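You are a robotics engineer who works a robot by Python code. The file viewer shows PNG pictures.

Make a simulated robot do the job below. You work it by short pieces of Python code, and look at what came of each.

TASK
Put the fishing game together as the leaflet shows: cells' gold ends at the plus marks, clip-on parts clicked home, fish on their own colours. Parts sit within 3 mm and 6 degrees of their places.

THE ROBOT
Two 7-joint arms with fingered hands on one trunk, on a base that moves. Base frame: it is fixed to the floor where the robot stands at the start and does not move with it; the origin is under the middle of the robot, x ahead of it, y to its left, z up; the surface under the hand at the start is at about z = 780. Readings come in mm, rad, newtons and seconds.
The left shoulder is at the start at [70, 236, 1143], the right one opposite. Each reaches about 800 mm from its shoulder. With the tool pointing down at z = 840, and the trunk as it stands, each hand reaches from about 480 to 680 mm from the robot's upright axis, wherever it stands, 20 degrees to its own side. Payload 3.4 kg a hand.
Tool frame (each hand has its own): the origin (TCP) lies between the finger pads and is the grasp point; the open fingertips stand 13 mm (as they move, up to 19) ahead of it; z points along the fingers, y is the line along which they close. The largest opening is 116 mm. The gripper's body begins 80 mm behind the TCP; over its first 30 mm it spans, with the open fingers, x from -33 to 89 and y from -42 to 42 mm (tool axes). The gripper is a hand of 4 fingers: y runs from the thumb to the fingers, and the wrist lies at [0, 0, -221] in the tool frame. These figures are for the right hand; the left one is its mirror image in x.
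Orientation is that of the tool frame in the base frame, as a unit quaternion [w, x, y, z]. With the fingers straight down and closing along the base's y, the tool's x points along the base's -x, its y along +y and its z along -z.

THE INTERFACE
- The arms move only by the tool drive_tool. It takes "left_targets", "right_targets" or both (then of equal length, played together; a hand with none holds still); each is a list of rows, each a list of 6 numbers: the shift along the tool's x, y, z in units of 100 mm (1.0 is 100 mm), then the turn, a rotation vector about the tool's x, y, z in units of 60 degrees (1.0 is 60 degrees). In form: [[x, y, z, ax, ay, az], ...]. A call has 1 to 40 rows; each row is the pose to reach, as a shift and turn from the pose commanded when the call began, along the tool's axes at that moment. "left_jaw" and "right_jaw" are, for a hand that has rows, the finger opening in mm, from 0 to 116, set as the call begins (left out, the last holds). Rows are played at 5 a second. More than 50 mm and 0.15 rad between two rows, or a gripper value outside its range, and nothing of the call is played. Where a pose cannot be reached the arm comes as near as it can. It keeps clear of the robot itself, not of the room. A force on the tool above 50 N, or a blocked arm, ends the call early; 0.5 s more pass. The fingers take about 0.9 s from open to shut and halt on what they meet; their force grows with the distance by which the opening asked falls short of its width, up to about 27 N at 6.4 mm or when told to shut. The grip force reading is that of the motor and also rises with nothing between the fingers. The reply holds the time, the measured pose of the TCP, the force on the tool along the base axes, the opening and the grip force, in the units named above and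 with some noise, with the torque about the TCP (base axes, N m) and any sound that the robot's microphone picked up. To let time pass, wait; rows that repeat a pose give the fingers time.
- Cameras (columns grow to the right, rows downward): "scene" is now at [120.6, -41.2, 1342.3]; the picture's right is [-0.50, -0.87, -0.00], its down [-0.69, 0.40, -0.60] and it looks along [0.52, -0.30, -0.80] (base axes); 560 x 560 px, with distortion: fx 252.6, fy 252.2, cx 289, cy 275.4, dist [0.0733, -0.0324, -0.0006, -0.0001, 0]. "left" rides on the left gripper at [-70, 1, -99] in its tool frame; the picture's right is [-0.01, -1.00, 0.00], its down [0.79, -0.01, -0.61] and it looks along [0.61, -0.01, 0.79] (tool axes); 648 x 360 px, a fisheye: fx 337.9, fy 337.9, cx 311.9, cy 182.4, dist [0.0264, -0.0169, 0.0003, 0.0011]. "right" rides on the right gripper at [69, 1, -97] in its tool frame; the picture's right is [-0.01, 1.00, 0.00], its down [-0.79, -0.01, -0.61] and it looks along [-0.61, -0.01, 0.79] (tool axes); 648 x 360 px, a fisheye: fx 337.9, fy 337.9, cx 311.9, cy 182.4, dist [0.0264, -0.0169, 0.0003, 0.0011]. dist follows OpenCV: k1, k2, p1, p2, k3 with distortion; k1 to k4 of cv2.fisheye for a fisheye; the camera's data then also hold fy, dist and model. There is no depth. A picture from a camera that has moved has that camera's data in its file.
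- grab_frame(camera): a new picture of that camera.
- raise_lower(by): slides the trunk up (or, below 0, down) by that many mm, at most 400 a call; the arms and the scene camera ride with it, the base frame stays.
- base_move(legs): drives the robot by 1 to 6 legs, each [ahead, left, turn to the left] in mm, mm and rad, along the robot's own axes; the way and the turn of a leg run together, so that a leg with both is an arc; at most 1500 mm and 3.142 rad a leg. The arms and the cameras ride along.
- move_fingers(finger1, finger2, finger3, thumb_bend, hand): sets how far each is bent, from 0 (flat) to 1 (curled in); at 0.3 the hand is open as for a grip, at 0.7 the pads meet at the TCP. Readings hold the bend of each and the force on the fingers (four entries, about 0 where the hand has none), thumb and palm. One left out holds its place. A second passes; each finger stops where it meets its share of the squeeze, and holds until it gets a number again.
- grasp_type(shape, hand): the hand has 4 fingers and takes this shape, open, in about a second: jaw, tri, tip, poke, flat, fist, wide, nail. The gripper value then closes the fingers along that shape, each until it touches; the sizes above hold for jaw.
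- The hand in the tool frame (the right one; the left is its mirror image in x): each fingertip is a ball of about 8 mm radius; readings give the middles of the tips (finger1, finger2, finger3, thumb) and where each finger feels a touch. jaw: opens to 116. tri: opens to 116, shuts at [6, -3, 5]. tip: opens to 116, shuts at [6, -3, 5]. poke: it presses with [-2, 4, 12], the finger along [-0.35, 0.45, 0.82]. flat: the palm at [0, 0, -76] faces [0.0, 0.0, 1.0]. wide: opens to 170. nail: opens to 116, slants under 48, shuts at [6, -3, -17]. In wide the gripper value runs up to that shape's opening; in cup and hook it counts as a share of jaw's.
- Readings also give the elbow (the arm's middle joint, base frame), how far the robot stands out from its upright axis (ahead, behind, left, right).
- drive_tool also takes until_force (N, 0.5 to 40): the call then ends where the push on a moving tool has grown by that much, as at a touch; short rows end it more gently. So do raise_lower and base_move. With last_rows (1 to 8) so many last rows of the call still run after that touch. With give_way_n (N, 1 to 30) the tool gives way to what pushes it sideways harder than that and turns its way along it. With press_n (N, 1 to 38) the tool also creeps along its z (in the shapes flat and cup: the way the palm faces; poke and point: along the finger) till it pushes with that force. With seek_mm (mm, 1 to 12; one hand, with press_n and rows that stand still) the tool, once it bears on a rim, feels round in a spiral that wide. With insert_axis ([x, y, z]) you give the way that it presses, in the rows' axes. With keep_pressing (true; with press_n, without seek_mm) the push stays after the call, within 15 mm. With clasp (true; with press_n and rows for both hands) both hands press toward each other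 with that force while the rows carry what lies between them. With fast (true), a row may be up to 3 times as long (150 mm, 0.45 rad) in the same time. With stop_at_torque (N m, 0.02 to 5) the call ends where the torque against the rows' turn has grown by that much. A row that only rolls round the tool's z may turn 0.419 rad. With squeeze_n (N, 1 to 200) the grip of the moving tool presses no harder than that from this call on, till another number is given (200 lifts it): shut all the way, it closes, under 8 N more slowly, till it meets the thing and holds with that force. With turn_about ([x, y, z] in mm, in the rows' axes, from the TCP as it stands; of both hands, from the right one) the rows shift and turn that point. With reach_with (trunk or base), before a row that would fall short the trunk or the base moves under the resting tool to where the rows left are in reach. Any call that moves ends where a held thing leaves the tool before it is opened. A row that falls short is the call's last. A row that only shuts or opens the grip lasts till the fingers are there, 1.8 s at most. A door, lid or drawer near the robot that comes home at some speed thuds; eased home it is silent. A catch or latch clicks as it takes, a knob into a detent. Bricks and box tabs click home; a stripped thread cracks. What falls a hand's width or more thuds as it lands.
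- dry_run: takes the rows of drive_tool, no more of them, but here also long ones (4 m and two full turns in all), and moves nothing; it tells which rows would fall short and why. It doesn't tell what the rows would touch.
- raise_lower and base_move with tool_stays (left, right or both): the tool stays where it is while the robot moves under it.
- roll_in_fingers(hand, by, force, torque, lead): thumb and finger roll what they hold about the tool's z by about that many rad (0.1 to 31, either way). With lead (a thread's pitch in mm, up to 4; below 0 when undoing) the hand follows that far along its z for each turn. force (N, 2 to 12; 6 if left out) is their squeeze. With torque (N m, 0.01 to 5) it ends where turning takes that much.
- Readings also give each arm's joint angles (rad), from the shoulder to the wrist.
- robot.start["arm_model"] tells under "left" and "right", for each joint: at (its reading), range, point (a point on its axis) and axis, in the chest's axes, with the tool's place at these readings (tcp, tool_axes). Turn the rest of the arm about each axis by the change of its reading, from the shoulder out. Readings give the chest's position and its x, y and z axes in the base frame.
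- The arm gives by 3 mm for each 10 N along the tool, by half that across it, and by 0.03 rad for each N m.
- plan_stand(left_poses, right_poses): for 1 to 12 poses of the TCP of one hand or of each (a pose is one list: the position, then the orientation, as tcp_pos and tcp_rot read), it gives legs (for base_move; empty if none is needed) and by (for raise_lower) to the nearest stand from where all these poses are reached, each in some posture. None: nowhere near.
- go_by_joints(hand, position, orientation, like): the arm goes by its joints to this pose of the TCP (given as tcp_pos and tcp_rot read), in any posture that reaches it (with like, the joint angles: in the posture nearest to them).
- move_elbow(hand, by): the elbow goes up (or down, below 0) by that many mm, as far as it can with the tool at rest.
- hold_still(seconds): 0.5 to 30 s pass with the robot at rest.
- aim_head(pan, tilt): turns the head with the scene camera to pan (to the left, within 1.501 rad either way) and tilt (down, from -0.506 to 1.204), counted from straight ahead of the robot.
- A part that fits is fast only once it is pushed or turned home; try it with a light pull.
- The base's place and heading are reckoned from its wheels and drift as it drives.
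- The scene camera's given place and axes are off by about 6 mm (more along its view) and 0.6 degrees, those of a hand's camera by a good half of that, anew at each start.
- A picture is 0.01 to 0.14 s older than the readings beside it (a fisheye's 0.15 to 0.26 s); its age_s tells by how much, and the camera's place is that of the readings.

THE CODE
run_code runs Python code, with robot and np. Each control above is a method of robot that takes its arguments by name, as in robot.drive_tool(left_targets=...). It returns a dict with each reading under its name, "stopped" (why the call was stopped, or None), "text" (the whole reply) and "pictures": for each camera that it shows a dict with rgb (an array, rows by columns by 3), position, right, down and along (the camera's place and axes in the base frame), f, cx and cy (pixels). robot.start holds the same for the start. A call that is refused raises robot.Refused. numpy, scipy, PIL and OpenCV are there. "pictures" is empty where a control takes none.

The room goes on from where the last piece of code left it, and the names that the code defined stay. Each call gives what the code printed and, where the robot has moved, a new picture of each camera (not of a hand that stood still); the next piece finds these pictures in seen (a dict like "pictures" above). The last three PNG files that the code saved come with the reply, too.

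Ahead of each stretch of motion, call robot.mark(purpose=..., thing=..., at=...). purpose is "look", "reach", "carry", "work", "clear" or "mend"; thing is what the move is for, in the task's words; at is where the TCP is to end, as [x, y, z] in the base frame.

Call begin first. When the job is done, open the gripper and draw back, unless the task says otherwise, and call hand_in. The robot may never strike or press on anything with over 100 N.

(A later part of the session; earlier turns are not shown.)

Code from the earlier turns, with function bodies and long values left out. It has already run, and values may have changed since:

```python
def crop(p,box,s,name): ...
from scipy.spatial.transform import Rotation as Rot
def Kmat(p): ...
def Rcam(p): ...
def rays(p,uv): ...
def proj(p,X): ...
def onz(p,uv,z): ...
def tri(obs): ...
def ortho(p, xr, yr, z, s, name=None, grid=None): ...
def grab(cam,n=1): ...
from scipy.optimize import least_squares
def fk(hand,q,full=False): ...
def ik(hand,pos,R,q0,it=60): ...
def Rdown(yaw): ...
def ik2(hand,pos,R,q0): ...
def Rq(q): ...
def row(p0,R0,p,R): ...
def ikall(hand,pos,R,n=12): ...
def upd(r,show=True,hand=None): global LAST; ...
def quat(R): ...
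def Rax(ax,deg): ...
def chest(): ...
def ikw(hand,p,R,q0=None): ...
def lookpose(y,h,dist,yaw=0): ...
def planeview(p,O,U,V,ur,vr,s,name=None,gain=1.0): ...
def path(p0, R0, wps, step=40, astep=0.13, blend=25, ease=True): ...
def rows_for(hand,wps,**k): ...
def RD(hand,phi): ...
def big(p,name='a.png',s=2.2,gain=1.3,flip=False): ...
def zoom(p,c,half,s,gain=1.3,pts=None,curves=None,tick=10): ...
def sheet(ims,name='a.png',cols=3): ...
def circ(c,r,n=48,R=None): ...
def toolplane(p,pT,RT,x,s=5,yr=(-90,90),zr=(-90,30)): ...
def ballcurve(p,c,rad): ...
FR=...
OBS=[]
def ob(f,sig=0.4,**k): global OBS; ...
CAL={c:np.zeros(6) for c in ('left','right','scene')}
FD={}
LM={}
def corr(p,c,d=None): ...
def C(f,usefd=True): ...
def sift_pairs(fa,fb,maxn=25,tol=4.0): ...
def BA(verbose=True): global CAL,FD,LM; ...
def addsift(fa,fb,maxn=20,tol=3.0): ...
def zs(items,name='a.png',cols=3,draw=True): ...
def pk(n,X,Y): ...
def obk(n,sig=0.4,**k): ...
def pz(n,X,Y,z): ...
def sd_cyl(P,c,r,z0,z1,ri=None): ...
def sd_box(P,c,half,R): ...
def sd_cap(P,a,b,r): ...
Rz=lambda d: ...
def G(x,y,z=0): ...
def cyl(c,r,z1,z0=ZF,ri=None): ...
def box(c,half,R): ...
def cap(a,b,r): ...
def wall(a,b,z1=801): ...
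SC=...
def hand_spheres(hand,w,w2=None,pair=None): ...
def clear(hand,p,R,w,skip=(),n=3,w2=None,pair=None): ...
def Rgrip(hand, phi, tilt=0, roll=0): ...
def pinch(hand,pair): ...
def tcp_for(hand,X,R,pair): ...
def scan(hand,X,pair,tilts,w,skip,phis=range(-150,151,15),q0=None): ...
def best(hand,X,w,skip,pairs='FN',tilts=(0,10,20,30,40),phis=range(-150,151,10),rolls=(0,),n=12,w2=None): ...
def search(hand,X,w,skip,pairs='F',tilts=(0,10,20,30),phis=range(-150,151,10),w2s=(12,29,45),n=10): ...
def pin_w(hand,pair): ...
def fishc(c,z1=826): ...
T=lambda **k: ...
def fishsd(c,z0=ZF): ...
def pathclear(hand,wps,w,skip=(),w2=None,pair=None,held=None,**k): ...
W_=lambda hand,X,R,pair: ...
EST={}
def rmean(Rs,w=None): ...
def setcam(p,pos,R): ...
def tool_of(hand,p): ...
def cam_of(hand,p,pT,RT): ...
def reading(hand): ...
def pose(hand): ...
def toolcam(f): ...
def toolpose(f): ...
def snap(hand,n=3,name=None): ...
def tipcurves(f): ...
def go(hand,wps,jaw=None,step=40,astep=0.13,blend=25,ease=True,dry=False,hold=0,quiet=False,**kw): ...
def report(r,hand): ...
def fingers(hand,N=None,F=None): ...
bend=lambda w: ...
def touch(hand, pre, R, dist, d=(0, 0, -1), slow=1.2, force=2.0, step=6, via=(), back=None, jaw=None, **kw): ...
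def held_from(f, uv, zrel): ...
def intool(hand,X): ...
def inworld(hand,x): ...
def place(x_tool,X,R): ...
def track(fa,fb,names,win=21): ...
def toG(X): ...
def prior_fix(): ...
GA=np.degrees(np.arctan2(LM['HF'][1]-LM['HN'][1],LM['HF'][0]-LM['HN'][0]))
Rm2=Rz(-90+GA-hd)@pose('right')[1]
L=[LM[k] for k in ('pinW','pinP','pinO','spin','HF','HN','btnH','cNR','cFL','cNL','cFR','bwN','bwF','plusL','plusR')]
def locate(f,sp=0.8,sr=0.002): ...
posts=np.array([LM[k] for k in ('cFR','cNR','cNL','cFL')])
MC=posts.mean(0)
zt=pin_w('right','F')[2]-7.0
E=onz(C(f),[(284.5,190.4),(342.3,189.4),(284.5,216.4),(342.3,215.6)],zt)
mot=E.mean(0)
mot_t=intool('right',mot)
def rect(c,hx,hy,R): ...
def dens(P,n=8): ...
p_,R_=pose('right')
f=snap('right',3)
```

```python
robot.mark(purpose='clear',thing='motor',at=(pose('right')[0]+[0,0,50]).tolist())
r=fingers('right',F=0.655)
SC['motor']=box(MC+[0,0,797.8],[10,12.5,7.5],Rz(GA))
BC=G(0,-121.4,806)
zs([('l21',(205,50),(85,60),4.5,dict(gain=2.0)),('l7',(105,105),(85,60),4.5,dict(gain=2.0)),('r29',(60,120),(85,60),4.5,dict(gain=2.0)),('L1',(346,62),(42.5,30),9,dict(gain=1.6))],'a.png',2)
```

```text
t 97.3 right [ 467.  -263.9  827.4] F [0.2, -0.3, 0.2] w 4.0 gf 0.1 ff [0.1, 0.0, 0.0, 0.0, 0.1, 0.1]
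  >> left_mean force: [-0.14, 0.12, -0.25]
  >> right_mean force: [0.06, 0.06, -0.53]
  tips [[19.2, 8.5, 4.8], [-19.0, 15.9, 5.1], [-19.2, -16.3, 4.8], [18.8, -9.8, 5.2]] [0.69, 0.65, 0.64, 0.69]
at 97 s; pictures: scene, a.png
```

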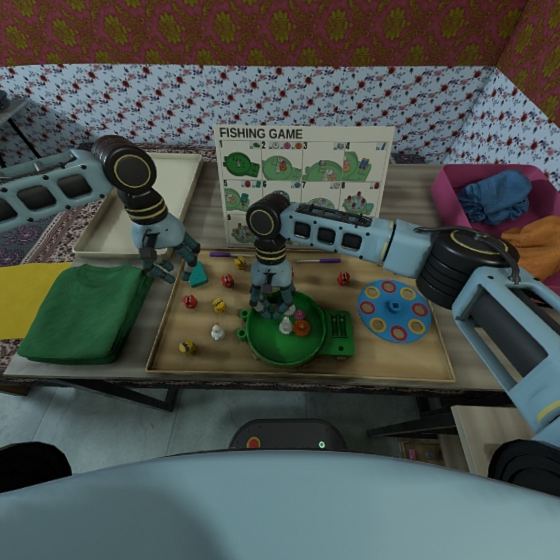

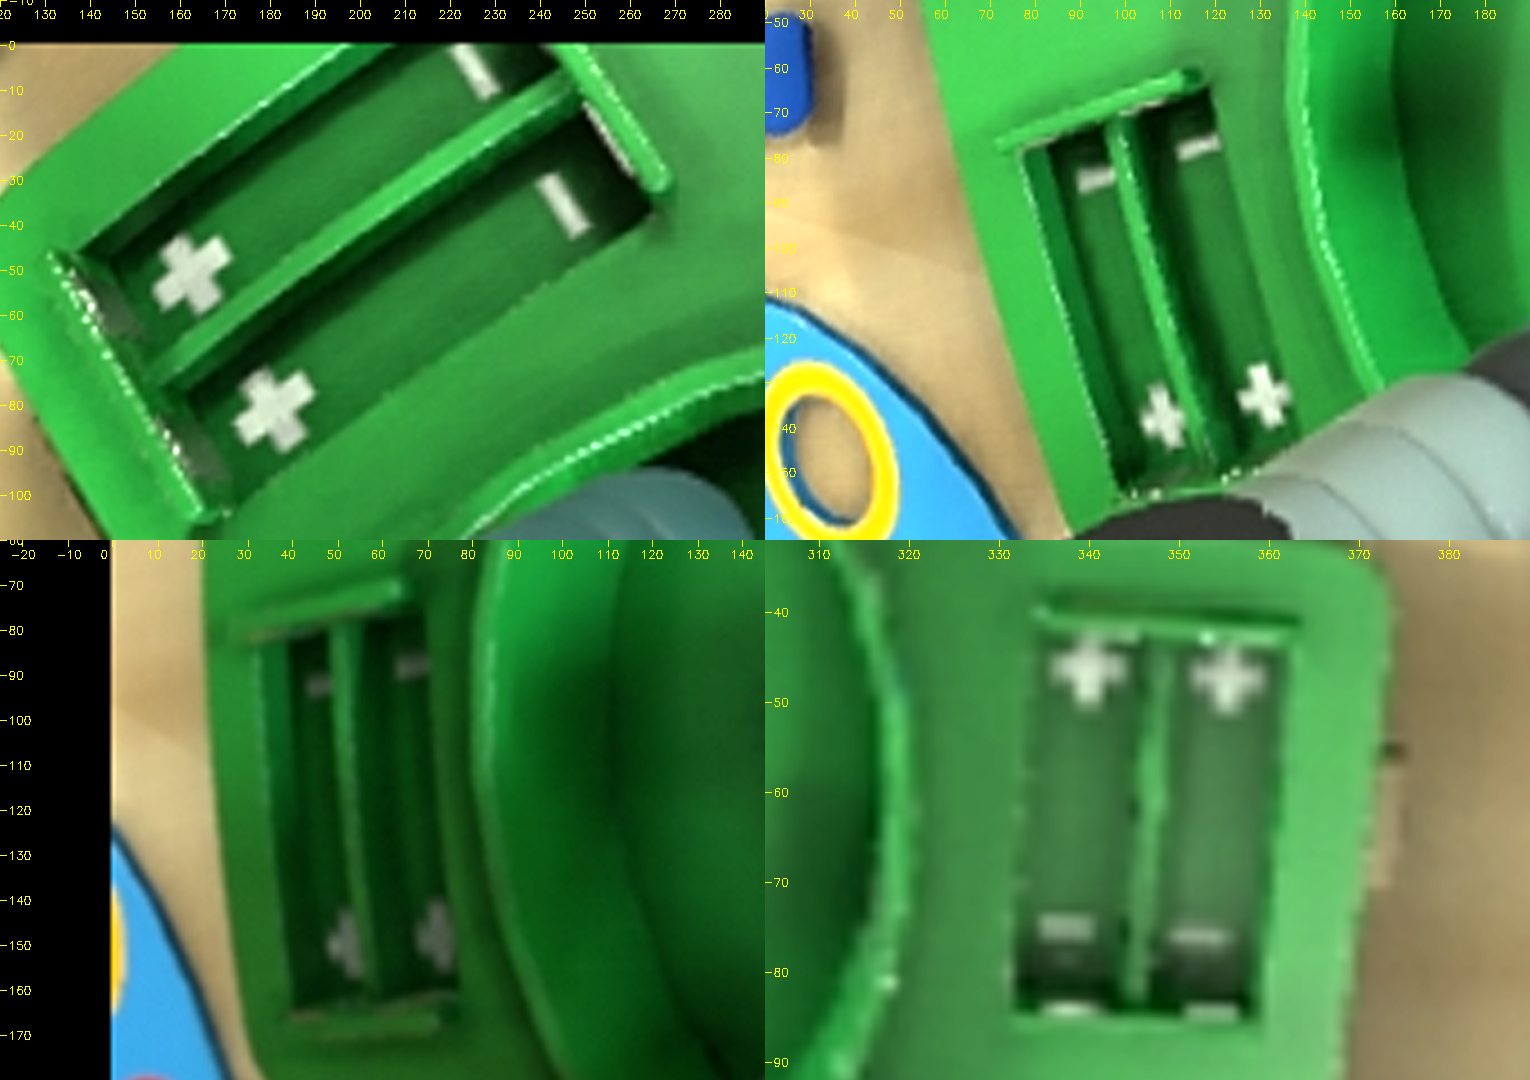

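```python
obk('a',0.5,minusL=[(563,204),(1198,146),(412,665),(1066,926)],minusR=[(1096,180),(319,686),(1198,936)])
for n,pts in dict(wNL=[(662,185),(1178,75),(398,588),(1016,1023)],wNR=[(1000,143),(235,628),(1255,1023)],wFL=[(197,522),(436,1020),(1037,620)],wFR=[(47,258),(285,1028),(1297,634)],
                  divN=[(573,82),(1114,120),(340,625)],divF=[(157,375),(366,992)]).items():
    X,e=tri([(C(pk('a',*u)[0]),pk('a',*u)[1]) for u in pts]); print(n,X,toG(X),e)
BA(False)
for k in ('minusL','minusR','plusL','plusR','btnH'): print(k,LM[k],toG(LM[k]))
cb=np.array([600,-608,793.]); ca=np.array([643,-254,793.])
zs([('R1',cb,30,8,dict(gain=1.6)),('l7',cb,30,8,dict(gain=1.6)),('S3',cb,20,12,dict(gain=1.6)),('l17',(607,262),48,5,dict(gain=1.6)),('l23',ca,40,6,dict(gain=1.6)),('S3',ca,20,12,dict(gain=1.6))],'b.png')
```

```text
wNL [ 405.26 -399.34  811.3 ] [ -25.07 -105.4   811.3 ] [0.39, 0.41, 0.64, 0.51]
wNR [ 404.53 -431.64  810.62] [ -24.62 -137.71  810.62] [0.28, 0.26, 0.52]
wFL [ 460.32 -400.48  812.49] [  29.99 -104.52  812.49] [0.03, 0.03, 0.06]
wFR [ 459.24 -433.86  809.88] [  30.14 -137.92  809.88] [0.6, 0.58, 0.39]
divN [ 406.97 -415.4   805.27] [ -22.77 -121.39  805.27] [0.47, 0.18, 0.3]
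divF [ 456.38 -416.35  808.69] [  26.64 -120.52  808.69] [0.27, 0.27]
minusL [ 414.45 -406.74  800.11] [ -15.62 -112.46  800.11]
minusR [ 414.04 -424.25  801.35] [ -15.38 -129.97  801.35]
plusL [ 450.87 -408.09  800.33] [  20.83 -112.47  800.33]
plusR [ 450.12 -426.24  800.5 ] [  20.74 -130.63  800.5 ]
btnH [ 380.54 -414.33  806.04] [ -49.22 -121.29  806.04]
at 97 s; pictures: b.png
```

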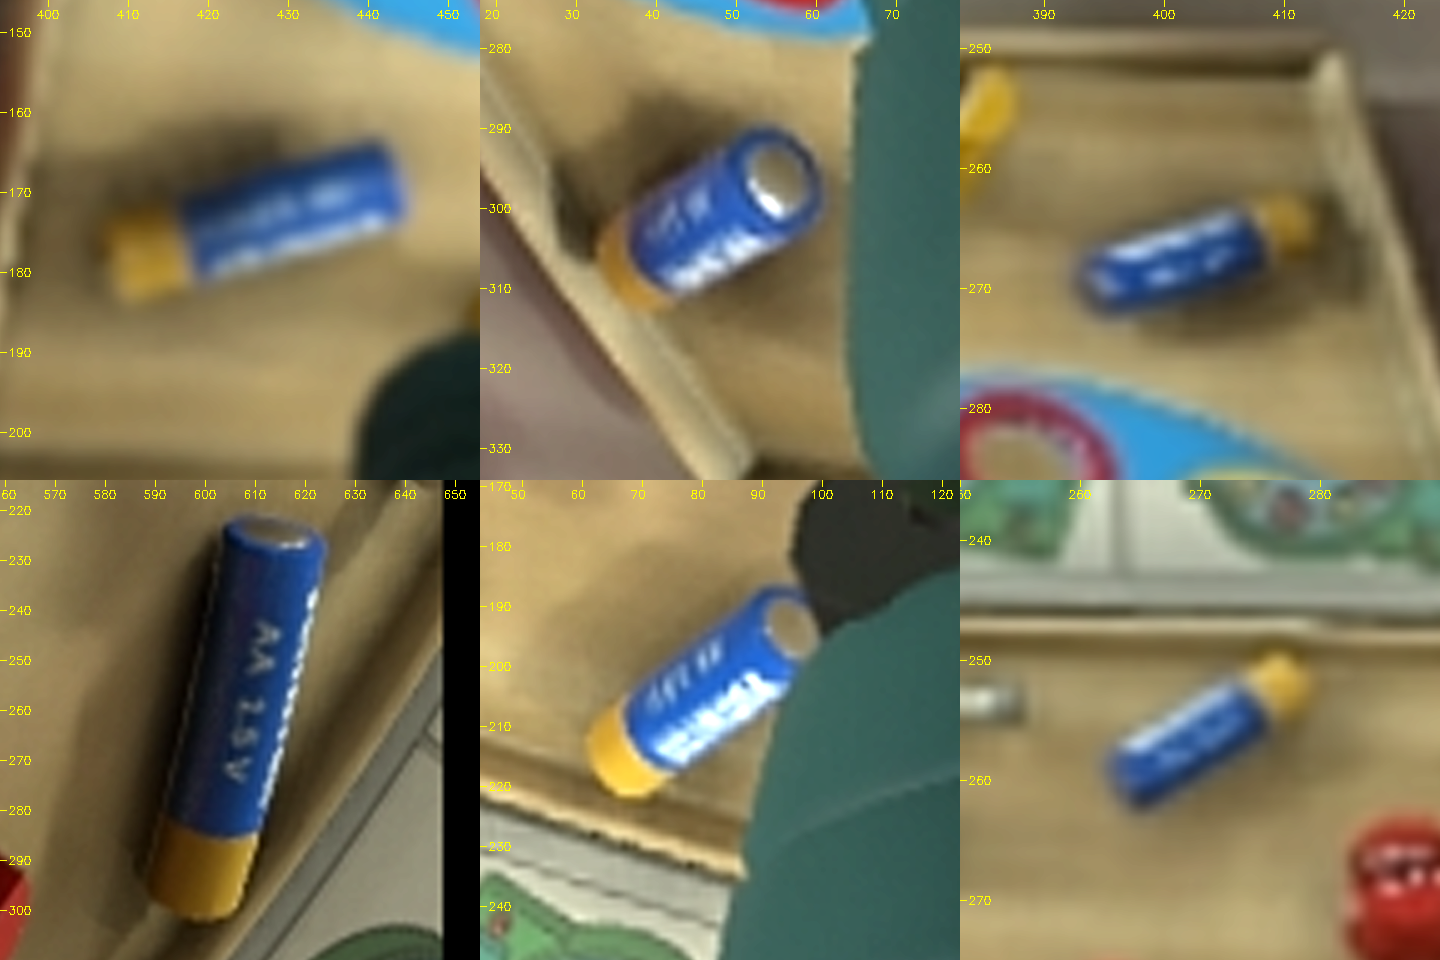

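```python
ZC=792.6
mB=pz('b',775,178,ZC); gB=pz('b',110,258,ZC); print(mB,pz('b',392,180,ZC),gB)
mA=pz('b',275,535,ZC); gA=pz('b',197,900,ZC); print(mA,pz('b',790,625,ZC),gA,np.linalg.norm(mA-gA))
cB=(pz('b',392,180,ZC)+gB)/2; hB=np.degrees(np.arctan2(*(gB-pz('b',392,180,ZC))[[1,0]])); cA=(mA+gA)/2; hA=np.degrees(np.arctan2(*(gA-mA)[[1,0]])); print(cB,hB,cA,hA)
SC['deck']=box(G(-8,-118,796),[52,32,10.2],Rz(GA)); SC['wN']=box(G(-24.9,-121.4,808),[1.5,17,3.2],Rz(GA)); SC['wF']=box(G(30.1,-121.4,808),[1.5,17,3.2],Rz(GA))
def chk(hand,X,phi,tilt,pair,w,skip=(),w2=None,roll=0,q0=None):
    R=Rgrip(hand,phi,tilt,roll); p=tcp_for(hand,X,R,pair)
    q,ep,er,mg=ikw(hand,p,R,q0 if q0 is not None else [1.3,.6,-1.5,1.7,1.3,-1.45,-.5+np.radians(phi)])
    print(hand,pair,'phi %.0f tilt %.0f'%(phi,tilt),clear(hand,p,R,w,skip,3,w2,pinch(hand,pair)[0]),('ik %.2f'%mg if ep<1 else 'NO IK %.0f'%ep),q)
for hand in ('right','left'):
  for tilt in (10,22):
    for s in (90,-90):
        print('--',hand,tilt,s)
        if hand=='right': chk(hand,[*cB[:2],807],hB+s,tilt,'F',38,('cellB',))
        chk(hand,[*cA[:2],807],hA+s,tilt,'F',38,('cellA',))
        chk(hand,G(2.6,-112.5,821.5),GA+s,tilt,'F',38)
```

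```text
[ 588.82 -587.15  792.6 ] [ 588.39 -582.95  792.6 ] [ 603.67 -629.07  792.6 ]
[ 623.16 -235.75  792.6 ] [ 623.16 -237.21  792.6 ] [ 656.5  -273.81  792.6 ] 50.60128733899351
[ 596.03 -606.01  792.6 ] -71.66364105029463 [ 639.83 -254.78  792.6 ] -48.781480566712915
-- right 10 90
right F phi 18 tilt 10 [(7.7, 'wallR', 'tipN'), (12.6, 'disc', 'tipN'), (13.5, 'floor', 'tipF')] ik 0.50 [ 1.35  0.85 -1.61  1.34  1.5  -1.51 -1.4 ]
right F phi 41 tilt 10 [(5.7, 'wallF', 'tipF'), (12.4, 'rodB', 'tipN'), (13.5, 'floor', 'tipF')] NO IK 31 [ 1.35 -0.27 -1.58  0.38  1.43 -1.57 -1.59]
right F phi 88 tilt 10 [(2.3, 'wF', 'tipF'), (2.3, 'wN', 'tipF'), (7.3, 'deck', 'tipF')] ik 0.40 [ 1.48  0.67 -1.82  2.11  1.33 -1.52 -1.63]
-- right 10 -90
right F phi -162 tilt 10 [(-5.7, 'yD', 'tipN'), (9.3, 'wallR', 'tipF'), (13.5, 'floor', 'tipF')] NO IK 85 [ 1.79  0.78 -2.57  1.89  0.52 -0.62 -3.  ]
right F phi -139 tilt 10 [(5.7, 'wallF', 'tipF'), (5.8, 'rodA', 'tipN'), (6.1, 'leaflet', 'tipN')] NO IK 67 [ 1.97 -0.11 -2.57  1.65  0.96 -0.33 -3.  ]
right F phi -92 tilt 10 [(2.3, 'wF', 'tipF'), (2.3, 'wN', 'tipF'), (3.2, 'rim', 'tipN')] NO IK 70 [ 2.68 -0.39 -2.57  2.34  0.59  0.06 -3.  ]
-- right 22 90
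right F phi 18 tilt 22 [(9.3, 'wallR', 'tipF'), (13.5, 'floor', 'tipF'), (13.9, 'yD', 'midF')] ik 0.35 [ 1.42  0.64 -1.74  1.03  1.63 -1.66 -1.5 ]
right F phi 41 tilt 22 [(5.7, 'wallF', 'tipF'), (13.5, 'floor', 'tipF'), (19.3, 'rodB', 'tipN')] NO IK 61 [ 1.37 -0.4  -1.65  0.17  1.49 -1.74 -1.68]
right F phi 88 tilt 22 [(2.3, 'wF', 'tipF'), (2.3, 'wN', 'tipF'), (7.3, 'deck', 'tipF')] ik 0.41 [ 1.6   0.45 -1.96  2.    1.45 -1.6  -1.54]
-- right 22 -90
right F phi -162 tilt 22 [(-2.9, 'yD', 'tipN'), (9.3, 'wallR', 'tipF'), (13.5, 'floor', 'tipF')] NO IK 63 [ 1.77  0.93 -2.57  1.79  0.27 -0.37 -3.  ]
right F phi -139 tilt 22 [(5.7, 'wallF', 'tipF'), (11.2, 'leaflet', 'tipN'), (13.5, 'floor', 'tipF')] NO IK 39 [ 1.94 -0.07 -2.57  1.59  0.86 -0.28 -3.  ]
right F phi -92 tilt 22 [(2.3, 'wF', 'tipF'), (2.3, 'wN', 'tipF'), (7.3, 'deck', 'tipF')] NO IK 90 [ 2.53 -0.13 -2.57  2.41  0.44 -0.13 -3.  ]
-- left 10 90
left F phi 41 tilt 10 [(5.7, 'wallF', 'tipF'), (12.4, 'rodB', 'tipN'), (13.5, 'floor', 'tipF')] ik 0.50 [ 1.31  0.1  -1.5   0.83  1.52 -1.45 -0.13]
left F phi 88 tilt 10 [(2.3, 'wF', 'tipF'), (2.3, 'wN', 'tipF'), (7.3, 'deck', 'tipF')] ik 0.41 [ 1.26  0.01 -1.6   1.58  1.26 -1.37  1.54]
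-- left 10 -90
left F phi -139 tilt 10 [(5.7, 'wallF', 'tipF'), (5.8, 'rodA', 'tipN'), (6.1, 'leaflet', 'tipN')] NO IK 23 [ 1.67  0.06 -2.19  1.02  1.78 -1.13 -3.  ]
left F phi -92 tilt 10 [(2.3, 'wF', 'tipF'), (2.3, 'wN', 'tipF'), (3.2, 'rim', 'tipN')] ik 0.24 [ 1.43 -0.16 -1.76  1.4   1.45 -1.56 -1.58]
-- left 22 90
left F phi 41 tilt 22 [(5.7, 'wallF', 'tipF'), (13.5, 'floor', 'tipF'), (19.3, 'rodB', 'tipN')] ik 0.35 [ 1.31 -0.05 -1.41  0.41  1.65 -1.55 -0.41]
left F phi 88 tilt 22 [(2.3, 'wF', 'tipF'), (2.3, 'wN', 'tipF'), (7.3, 'deck', 'tipF')] ik 0.58 [ 1.15  0.18 -1.52  1.73  1.18 -1.23  1.5 ]
-- left 22 -90
left F phi -139 tilt 22 [(5.7, 'wallF', 'tipF'), (11.2, 'leaflet', 'tipN'), (13.5, 'floor', 'tipF')] ik 0.17 [ 1.5   0.08 -1.9   1.13  1.26 -1.34 -2.83]
left F phi -92 tilt 22 [(2.3, 'wF', 'tipF'), (2.3, 'wN', 'tipF'), (7.3, 'deck', 'tipF')] ik 0.04 [ 1.42 -0.36 -1.81  1.14  1.49 -1.73 -1.64]
at 97 s; pictures: none, as the robot has not moved
```

```python
def seed(hand,phi): return [1.3,.6,-1.5,1.7,1.3,-1.45,-.45+np.radians(phi)*(1 if hand=='left' else -1)]
def chk(hand,X,phi,tilt,pair,w,skip=(),w2=None,roll=0,q0=None):
    R=Rgrip(hand,phi,tilt,roll); p=tcp_for(hand,X,R,pair)
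    q,ep,er,mg=ikw(hand,p,R,q0 if q0 is not None else seed(hand,phi))
    print(hand,pair,'phi %.0f tilt %.0f'%(phi,tilt),clear(hand,p,R,w,skip,3,w2,pinch(hand,pair)[0]),('ik %.2f'%mg if ep<1 else 'NO IK %.0f'%ep),q)
Rc=Rgrip('right',hB+90,22); x0=pin_w('right','F')
wps=[W_('right',[x0[0],x0[1]+1,868],Rm2,'F'),W_('right',[cB[0]-12,cB[1]+5,872],Rc,'F'),W_('right',[*cB[:2],828],Rc,'F')]
print(pathclear('right',wps,16,w2=2,pair='F',blend=14,skip=('motor','pfloor')))
robot.mark(purpose='reach',thing='cell',at=tcp_for('right',[*cB[:2],807],Rc,'F').tolist())
r=go('right',wps,blend=14,dry=True,hold=2)
f=snap('right',5); print(f,pin_w('right','F'))
def cylcurves(c,hd,L,rad):
    a=Rz(hd)@[1,0,0]; Rr=np.stack([Rz(hd)@[0,1,0],[0,0,1],a],1)
    return [circ(c+a*L/2,rad,R=Rr),circ(c-a*L/2,rad,R=Rr),np.linspace(c-a*L/2+[0,0,rad],c+a*L/2+[0,0,rad],10)]
zs([(f,cB,(90,55),8,dict(gain=1.8,curves=cylcurves(cB,hB,50,7.1)))])
```

```text
[(6.4, 'sp2', 'midN', [466.0, -263.0, 833.0]), (7.1, 'sp3', 'midN', [466.0, -263.0, 833.0]), (7.4, 'rim', 'tipF', [466.0, -263.0, 833.0]), (13.2, 'cstop', 'tipF', [466.0, -263.0, 833.0])]
t 100.9 right [ 579.  -613.9  841.9] F [-1.1, 0.6, 0.0] w 4.0 gf 0.0 ff [0.1, 0.0, 0.0, 0.0, 0.0, 0.0]
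  >> left_mean force: [-0.08, 0.19, -0.09]
  >> right_mean force: [0.23, -0.27, -0.48]
  rows 15 err [-2.08 -2.94  2.15] [ 0.02 -0.29 -0.4 ] q [1.328, 0.698, -1.492, 1.119, 1.475, -1.796, -1.463]
r32 [ 594.   -608.96  829.26]
at 101 s; pictures: scene, right, a.png
```

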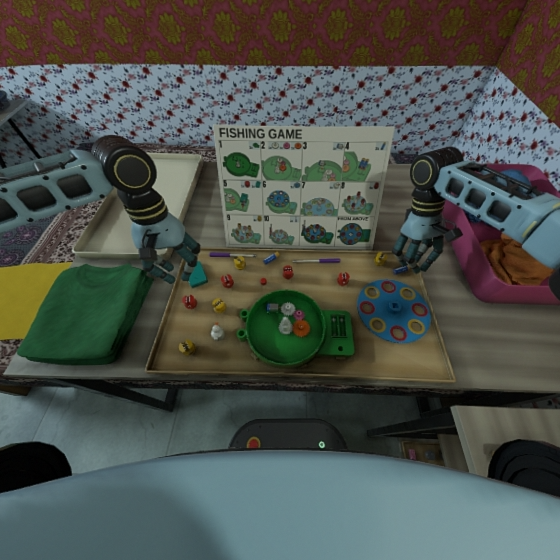

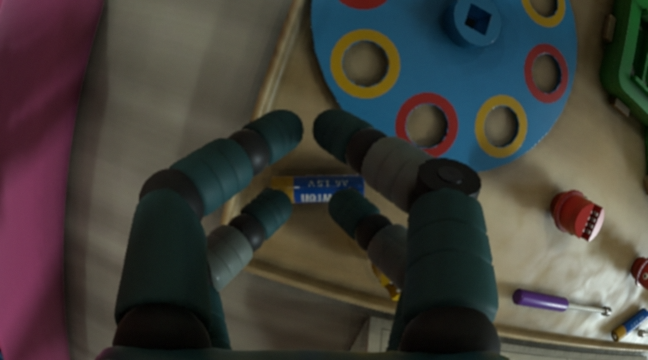

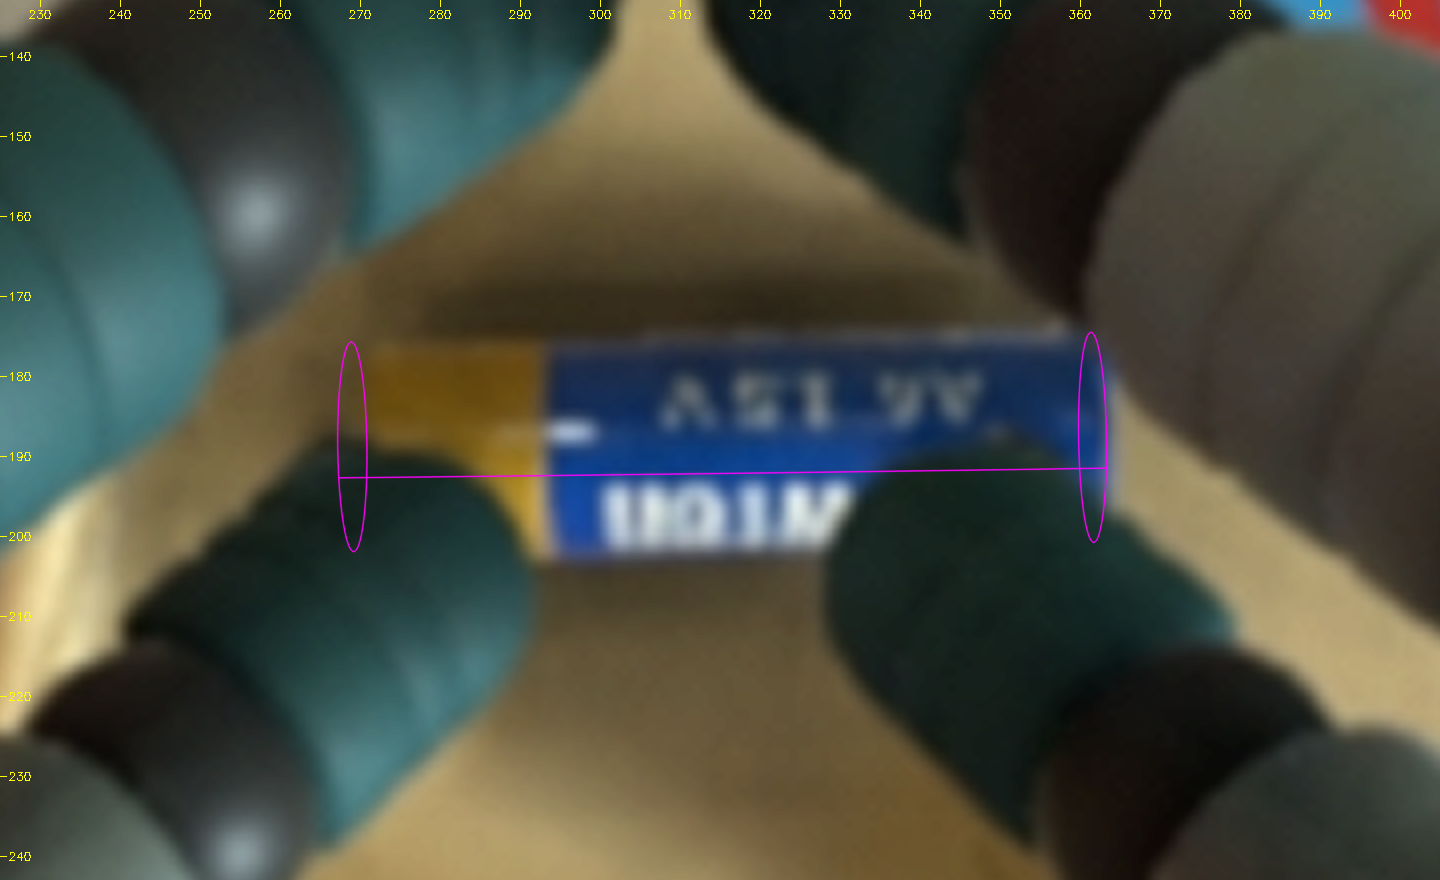

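```python
cB2=onz(C(f),proj(C(f),cB)[0]+[1.3,0.6],ZC)[0]; print(cB2)
r=touch('right',tcp_for('right',[*cB2[:2],810.5],Rc,'F'),Rc,6.4,slow=0.8,force=1.8,step=5,jaw=38)
print(r['right_fingertips'],pin_w('right','F'))
f=snap('right',4)
zs([(f,(312,195),(90,55),8,dict(gain=2.2,curves=cylcurves(cB2,hB,50,7.1)))],'a.png')
```

```text
[ 596.14 -605.24  792.6 ]
t 104.0 right [ 581.6 -608.5  820.7] F [-0.9, 0.4, 1.1] w 37.4 gf 0.1 ff [0.0, 0.0, 0.7, 0.0, 0.0, 0.1]
  >> right_touch: [-, -, [-20.9, -25.6, 10.7], -]
  >> stopped in row 12 (right hand): the force on the tool changed by as much as was asked; the commanded pose now lies on the row's line, as far along as the tool got
  went 1.6 of 6.4 off line [0.41 1.69 0.  ] stopped stopped in row 12 (right hand): the force on the tool changed by as much as was asked; the commanded pose now lies on the row's line, as far along as the tool got
[[19.7, 27.0, 4.2], [-18.9, 26.9, 5.1], [-18.7, -27.1, 5.3], [19.1, -26.8, 4.3]] [ 596.25 -604.81  808.96]
at 104 s; pictures: scene, right, a.png
```

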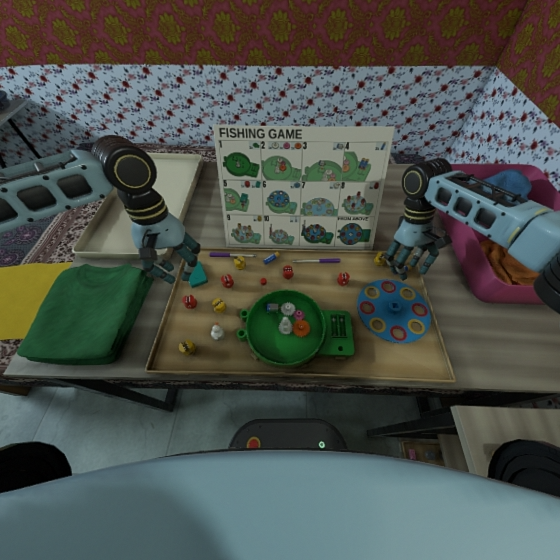

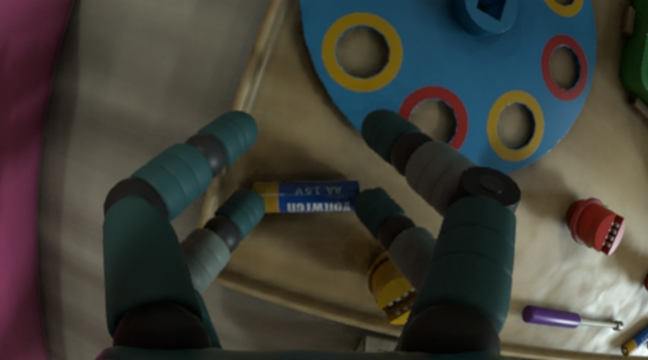

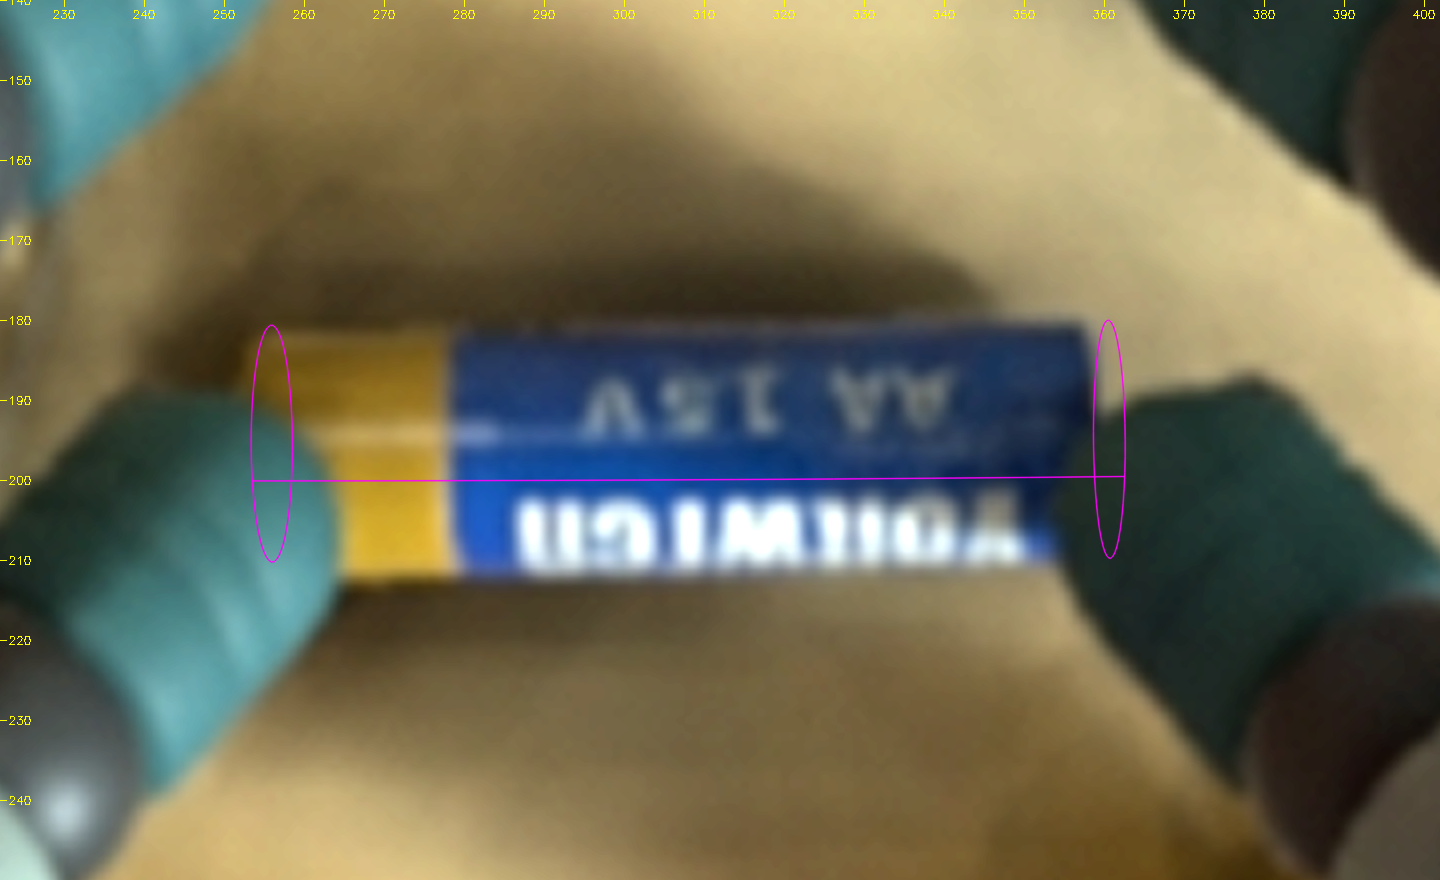

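```python
r=fingers('right',F=0.72)
x0=pin_w('right','F')
SL=lambda side,z:G(2.6,-112.5 if side=='L' else -130.4,z)
robot.mark(purpose='carry',thing='cell',at=tcp_for('right',SL('R',821.5),Rgrip('right',88,22),'F').tolist())
f0=snap('right',3)
r=go('right',[W_('right',x0+[0,0,24],Rc,'F')],step=8)
f=snap('right',4)
zs([(f0,(312,200),(70,40),6,dict(gain=2.2)),(f,(312,200),(70,40),6,dict(gain=2.2))],'a.png')
```

```text
t 105.1 right [ 582.1 -608.6  822. ] F [-0.2, 1.6, 7.1] w 39.0 gf 8.2 ff [0.0, 6.4, 9.2, 0.1, 0.1, 0.0]
  >> left_mean force: [0.07, 0.07, 0.23]
  >> right_mean force: [-0.29, 0.33, 4.14]
  >> right_touch: [-, [-22.7, 21.7, 14.6], [-20.8, -24.3, 15.6], -]
  tips [[19.7, 27.0, 4.2], [-19.4, 19.8, 6.7], [-18.6, -25.2, 8.6], [19.1, -26.8, 4.3]] [0.57, 0.61, 0.58, 0.57]
t 106.5 right [ 580.  -609.9  842.4] F [0.6, -0.3, -0.3] w 39.0 gf 5.2 ff [0.0, 5.3, 5.8, 0.0, 0.0, 0.1]
  >> right_touch: [-, [-22.7, 20.9, 14.7], [-21.2, -27.8, 16.4], -]
  rows 5 err [-0.93 -0.86 -1.16] [0.14 0.35 0.16] q [1.321, 0.675, -1.478, 1.098, 1.468, -1.81, -1.47]
at 107 s; pictures: scene, right, a.png
```

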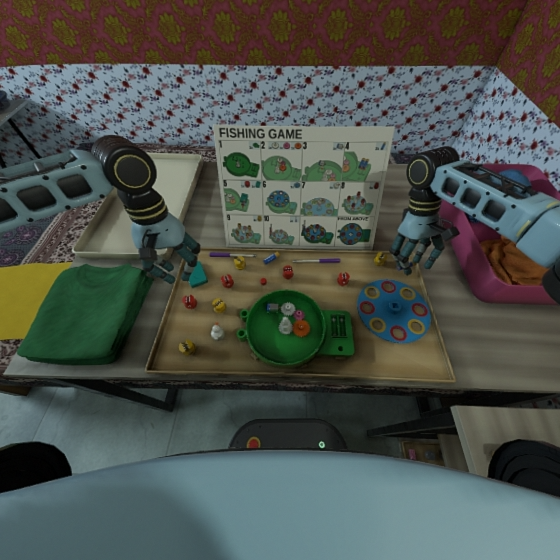

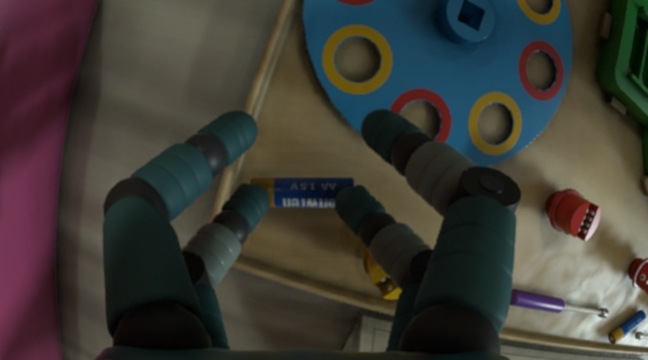

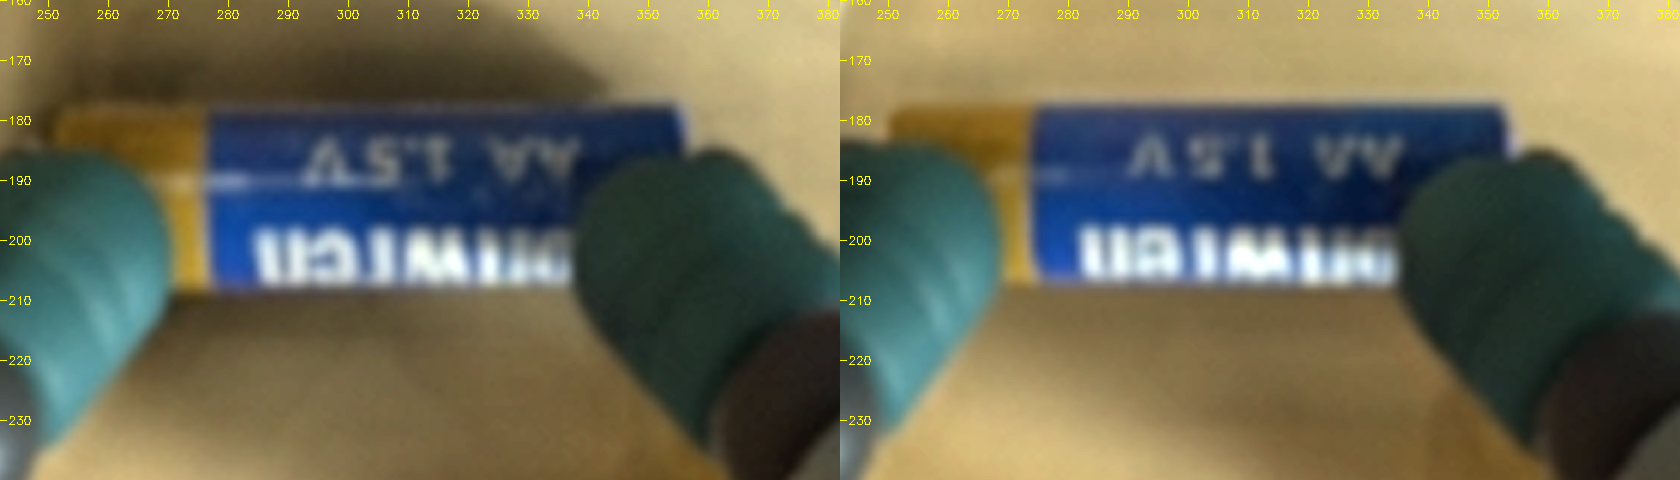

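```python
print(r['right_fingertips'])
def cell_from(f,hand,uvL,uvR,z):
    a,b=onz(C(f),[uvL,uvR],z); return (a+b)/2,np.degrees(np.arctan2(*(a-b)[[1,0]])),np.linalg.norm(a-b)
zc=pin_w('right','F')[2]-16.4
c_,h_,l_=cell_from(f,'right',(251.3,192.9),(353.0,192.4),zc); print(c_,h_,l_); cell_t=intool('right',c_)
Rs_=Rz(GA-h_)@pose('right')[1]
del SC['cellB']
wps=[place(cell_t,c_+[-8,6,38],Rc),place(cell_t,SL('R',0)+[8,-10,852],Rs_),place(cell_t,SL('R',826),Rs_)]
a_=pose('right')[1].T@Rz(h_)@[1,0,0]; H=(np.array([cell_t+a_*s for s in (-20,-10,0,10,20)]),np.full(5,8.))
print(pathclear('right',wps,32,w2=39,pair='F',held=H,skip=('floor',),blend=15))
r=go('right',wps,step=30,astep=0.11,blend=15,dry=True,hold=2)
f=snap('right',5); print(f,inworld('right',cell_t),r['right_fingertips'])
L=[LM[k] for k in ('pinW','pinP','pinO','spin','btnH','plusL','plusR','minusL','minusR','dL','dNL')]
def slotcurves():
    return [dens(rect(G(2.6,y,806),26,7.5,Rz(GA))) for y in (-112.5,-130.4)]
zs([(f,(312,195),(110,70),6.5,dict(pts=L,gain=2.0,curves=cylcurves(inworld('right',cell_t),GA,50,7.1)+slotcurves()))])
zs([(f,LM[k],22,9,dict(pts=L,gain=1.8)) for k in ('pinP','pinW','pinO','spin','btnH','plusL','minusL','dNL')],'b.png',4)
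```

```text
[[19.7, 27.0, 4.2], [-19.4, 19.3, 6.0], [-18.6, -26.3, 9.1], [19.1, -26.8, 4.3]]
[ 595.64 -608.29  813.97] -71.68039668660718 48.95097637626989
[(8.0, 'wF', 'held', [427.0, -440.0, 854.0]), (8.0, 'wN', 'held', [427.0, -440.0, 854.0]), (11.8, 'deck', 'held', [427.0, -440.0, 854.0]), (22.5, 'wallR', 'held', [579.0, -608.0, 849.0])]
t 111.0 right [ 429.3 -438.9  854.9] F [0.6, -0.2, -1.3] w 39.0 gf 4.5 ff [0.0, 4.6, 5.1, 0.0, 0.0, 0.1]
  >> left_mean force: [-0.13, -0.14, 0.04]
  >> right_mean force: [-0.04, 0.12, -0.44]
  >> right_touch: [-, [-22.1, 21.5, 14.4], [-20.9, -27.5, 17.1], -]
  rows 17 err [1.86 0.91 0.69] [ 0.02 -0.11 -0.22] q [1.478, 0.557, -1.785, 2.075, 1.375, -1.766, -1.56]
r36 [ 433.25 -424.44  825.39] [[19.7, 27.0, 4.2], [-19.4, 19.3, 6.0], [-18.6, -26.3, 9.1], [19.1, -26.8, 4.3]]
at 111 s; pictures: scene, right, a.png, b.png
```

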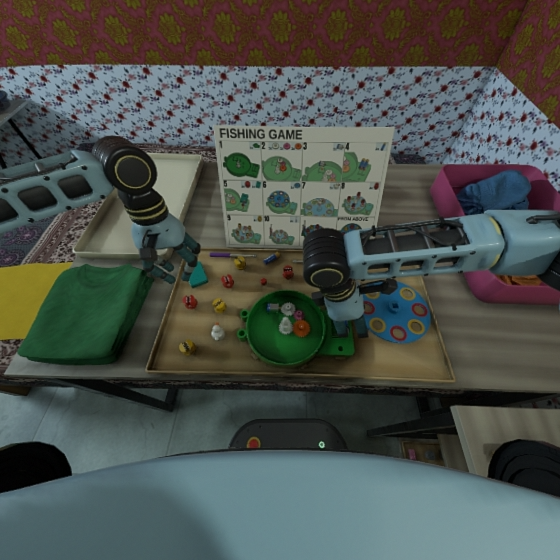

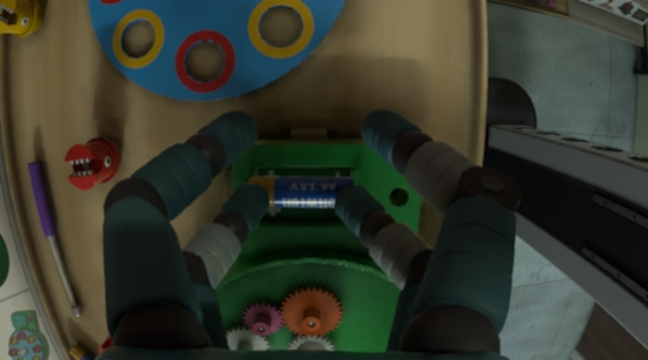

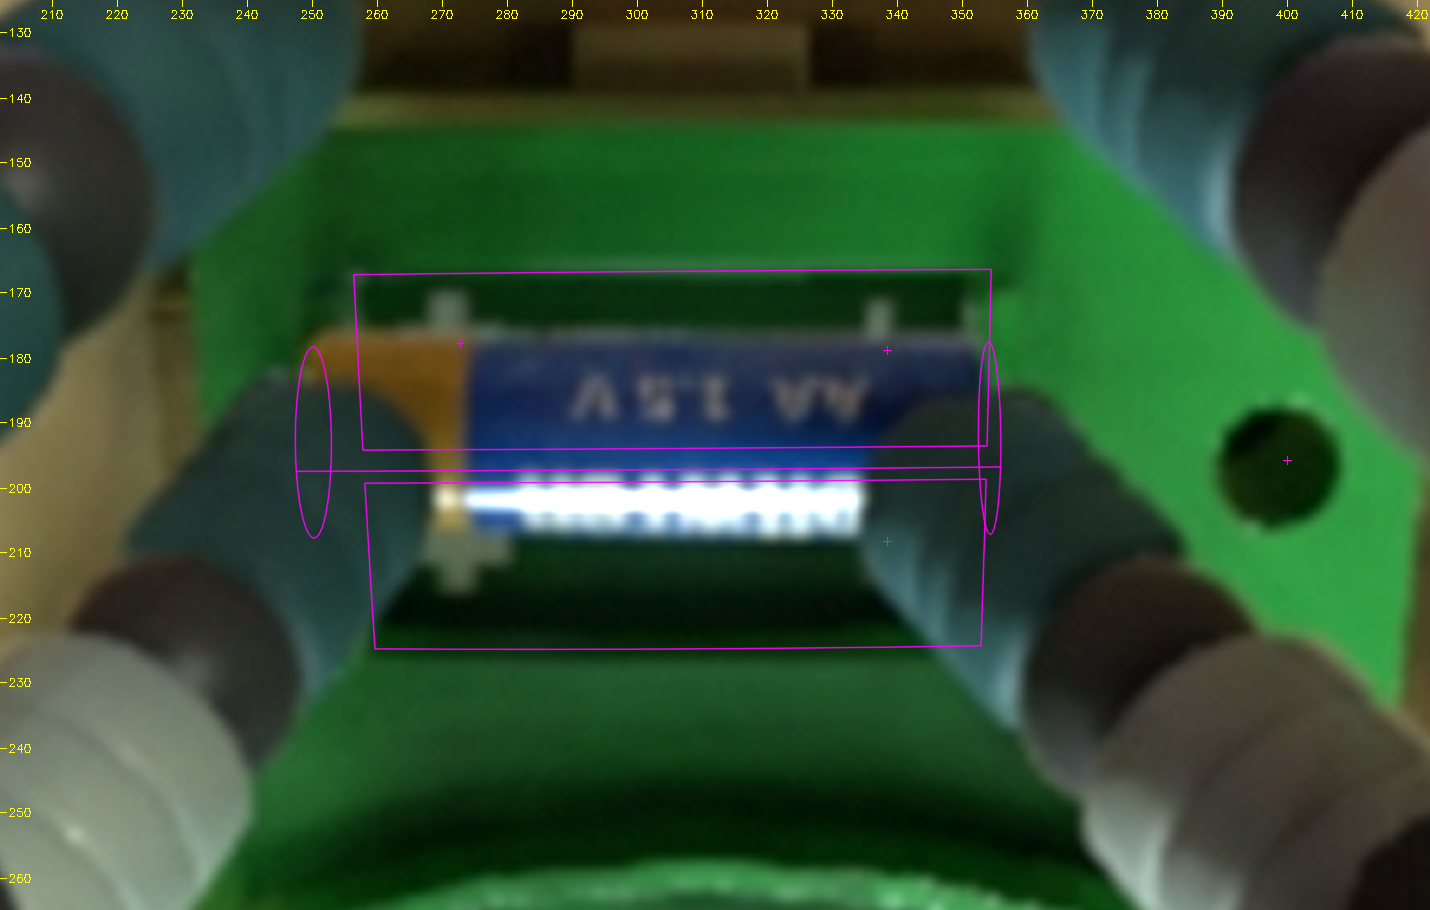

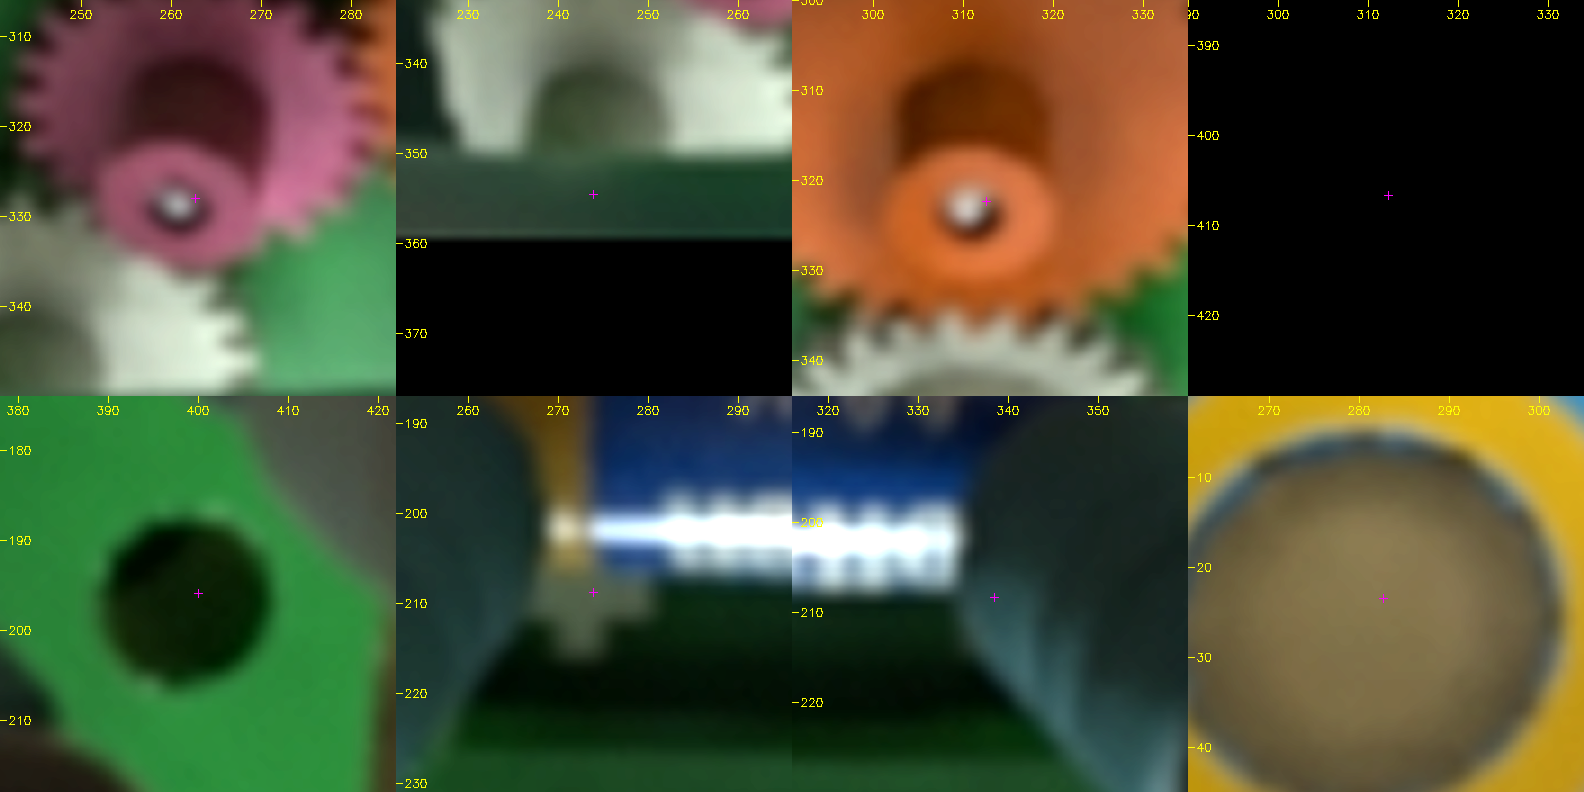

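```python
obk('b',btnH=(186,603)); obk('b',0.7,pinO=(968,210),pinP=(179,205),plusL=(578,597),dNL=(1368,619)); obk('a',0.8,plusR=(448,346),minusR=(880,350))
locate(f)
zc=pin_w('right','F')[2]-16.9
c_,h_,l_=cell_from(f,'right',(250.8,191.3),(352.3,193.2),zc); print(c_,h_,l_,toG(c_)); cell_t=intool('right',c_)
print(np.degrees(Rot.from_matrix(pose('right')[1]@Rs_.T).as_rotvec()))
Rs2=Rz(-0.3)@pose('right')[1]
tgt=G(1.9,-130.4,0)
p_,R_=place(cell_t,tgt+[0,0,821],Rs2)
r=touch('right',p_,Rs2,16,slow=1.2,force=3.0,step=2.5)
print(inworld('right',cell_t),r['right_fingertips'])
f=snap('right',4)
zs([(f,(312,195),(110,70),6.5,dict(pts=L,gain=2.0,curves=slotcurves()))])
```

```text
locate r36 [-0.74 -0.33  0.01] [-0.06  0.04  0.05] res {'btnH': [-0.2, -0.1], 'pinO': [0.5, -0.2], 'pinP': [0.3, -0.1], 'plusL': [0.2, 0.4], 'dNL': [0.2, -1.4], 'plusR': [0.2, 0.5], 'minusR': [-0.5, 1.0]}
[ 432.65 -424.98  824.85] -3.579558919418976 48.9975497294518 [   3.24 -130.02  824.85]
[-0.08 -0.01 -0.07]
t 114.4 right [ 426.8 -441.3  840.8] F [-0.3, 1.0, -1.9] w 39.0 gf 5.2 ff [0.0, 4.7, 5.4, 0.0, 0.0, 0.0]
  >> right_touch: [-, [-21.2, 20.1, 15.1], [-21.4, -28.1, 17.6], -]
  >> stopped in row 14 (right hand): the force on the tool changed by as much as was asked; the commanded pose now lies on the row's line, as far along as the tool got
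  went 8.9 of 16.0 off line [ 0.44 -1.65  0.  ] stopped stopped in row 14 (right hand): the force on the tool changed by as much as was asked; the commanded pose now lies on the row's line, as far along as the tool got
[ 431.43 -425.71  812.08] [[19.7, 27.0, 4.2], [-19.5, 18.4, 5.3], [-18.6, -26.3, 9.1], [19.1, -26.8, 4.3]]
at 114 s; pictures: scene, right, a.png
```

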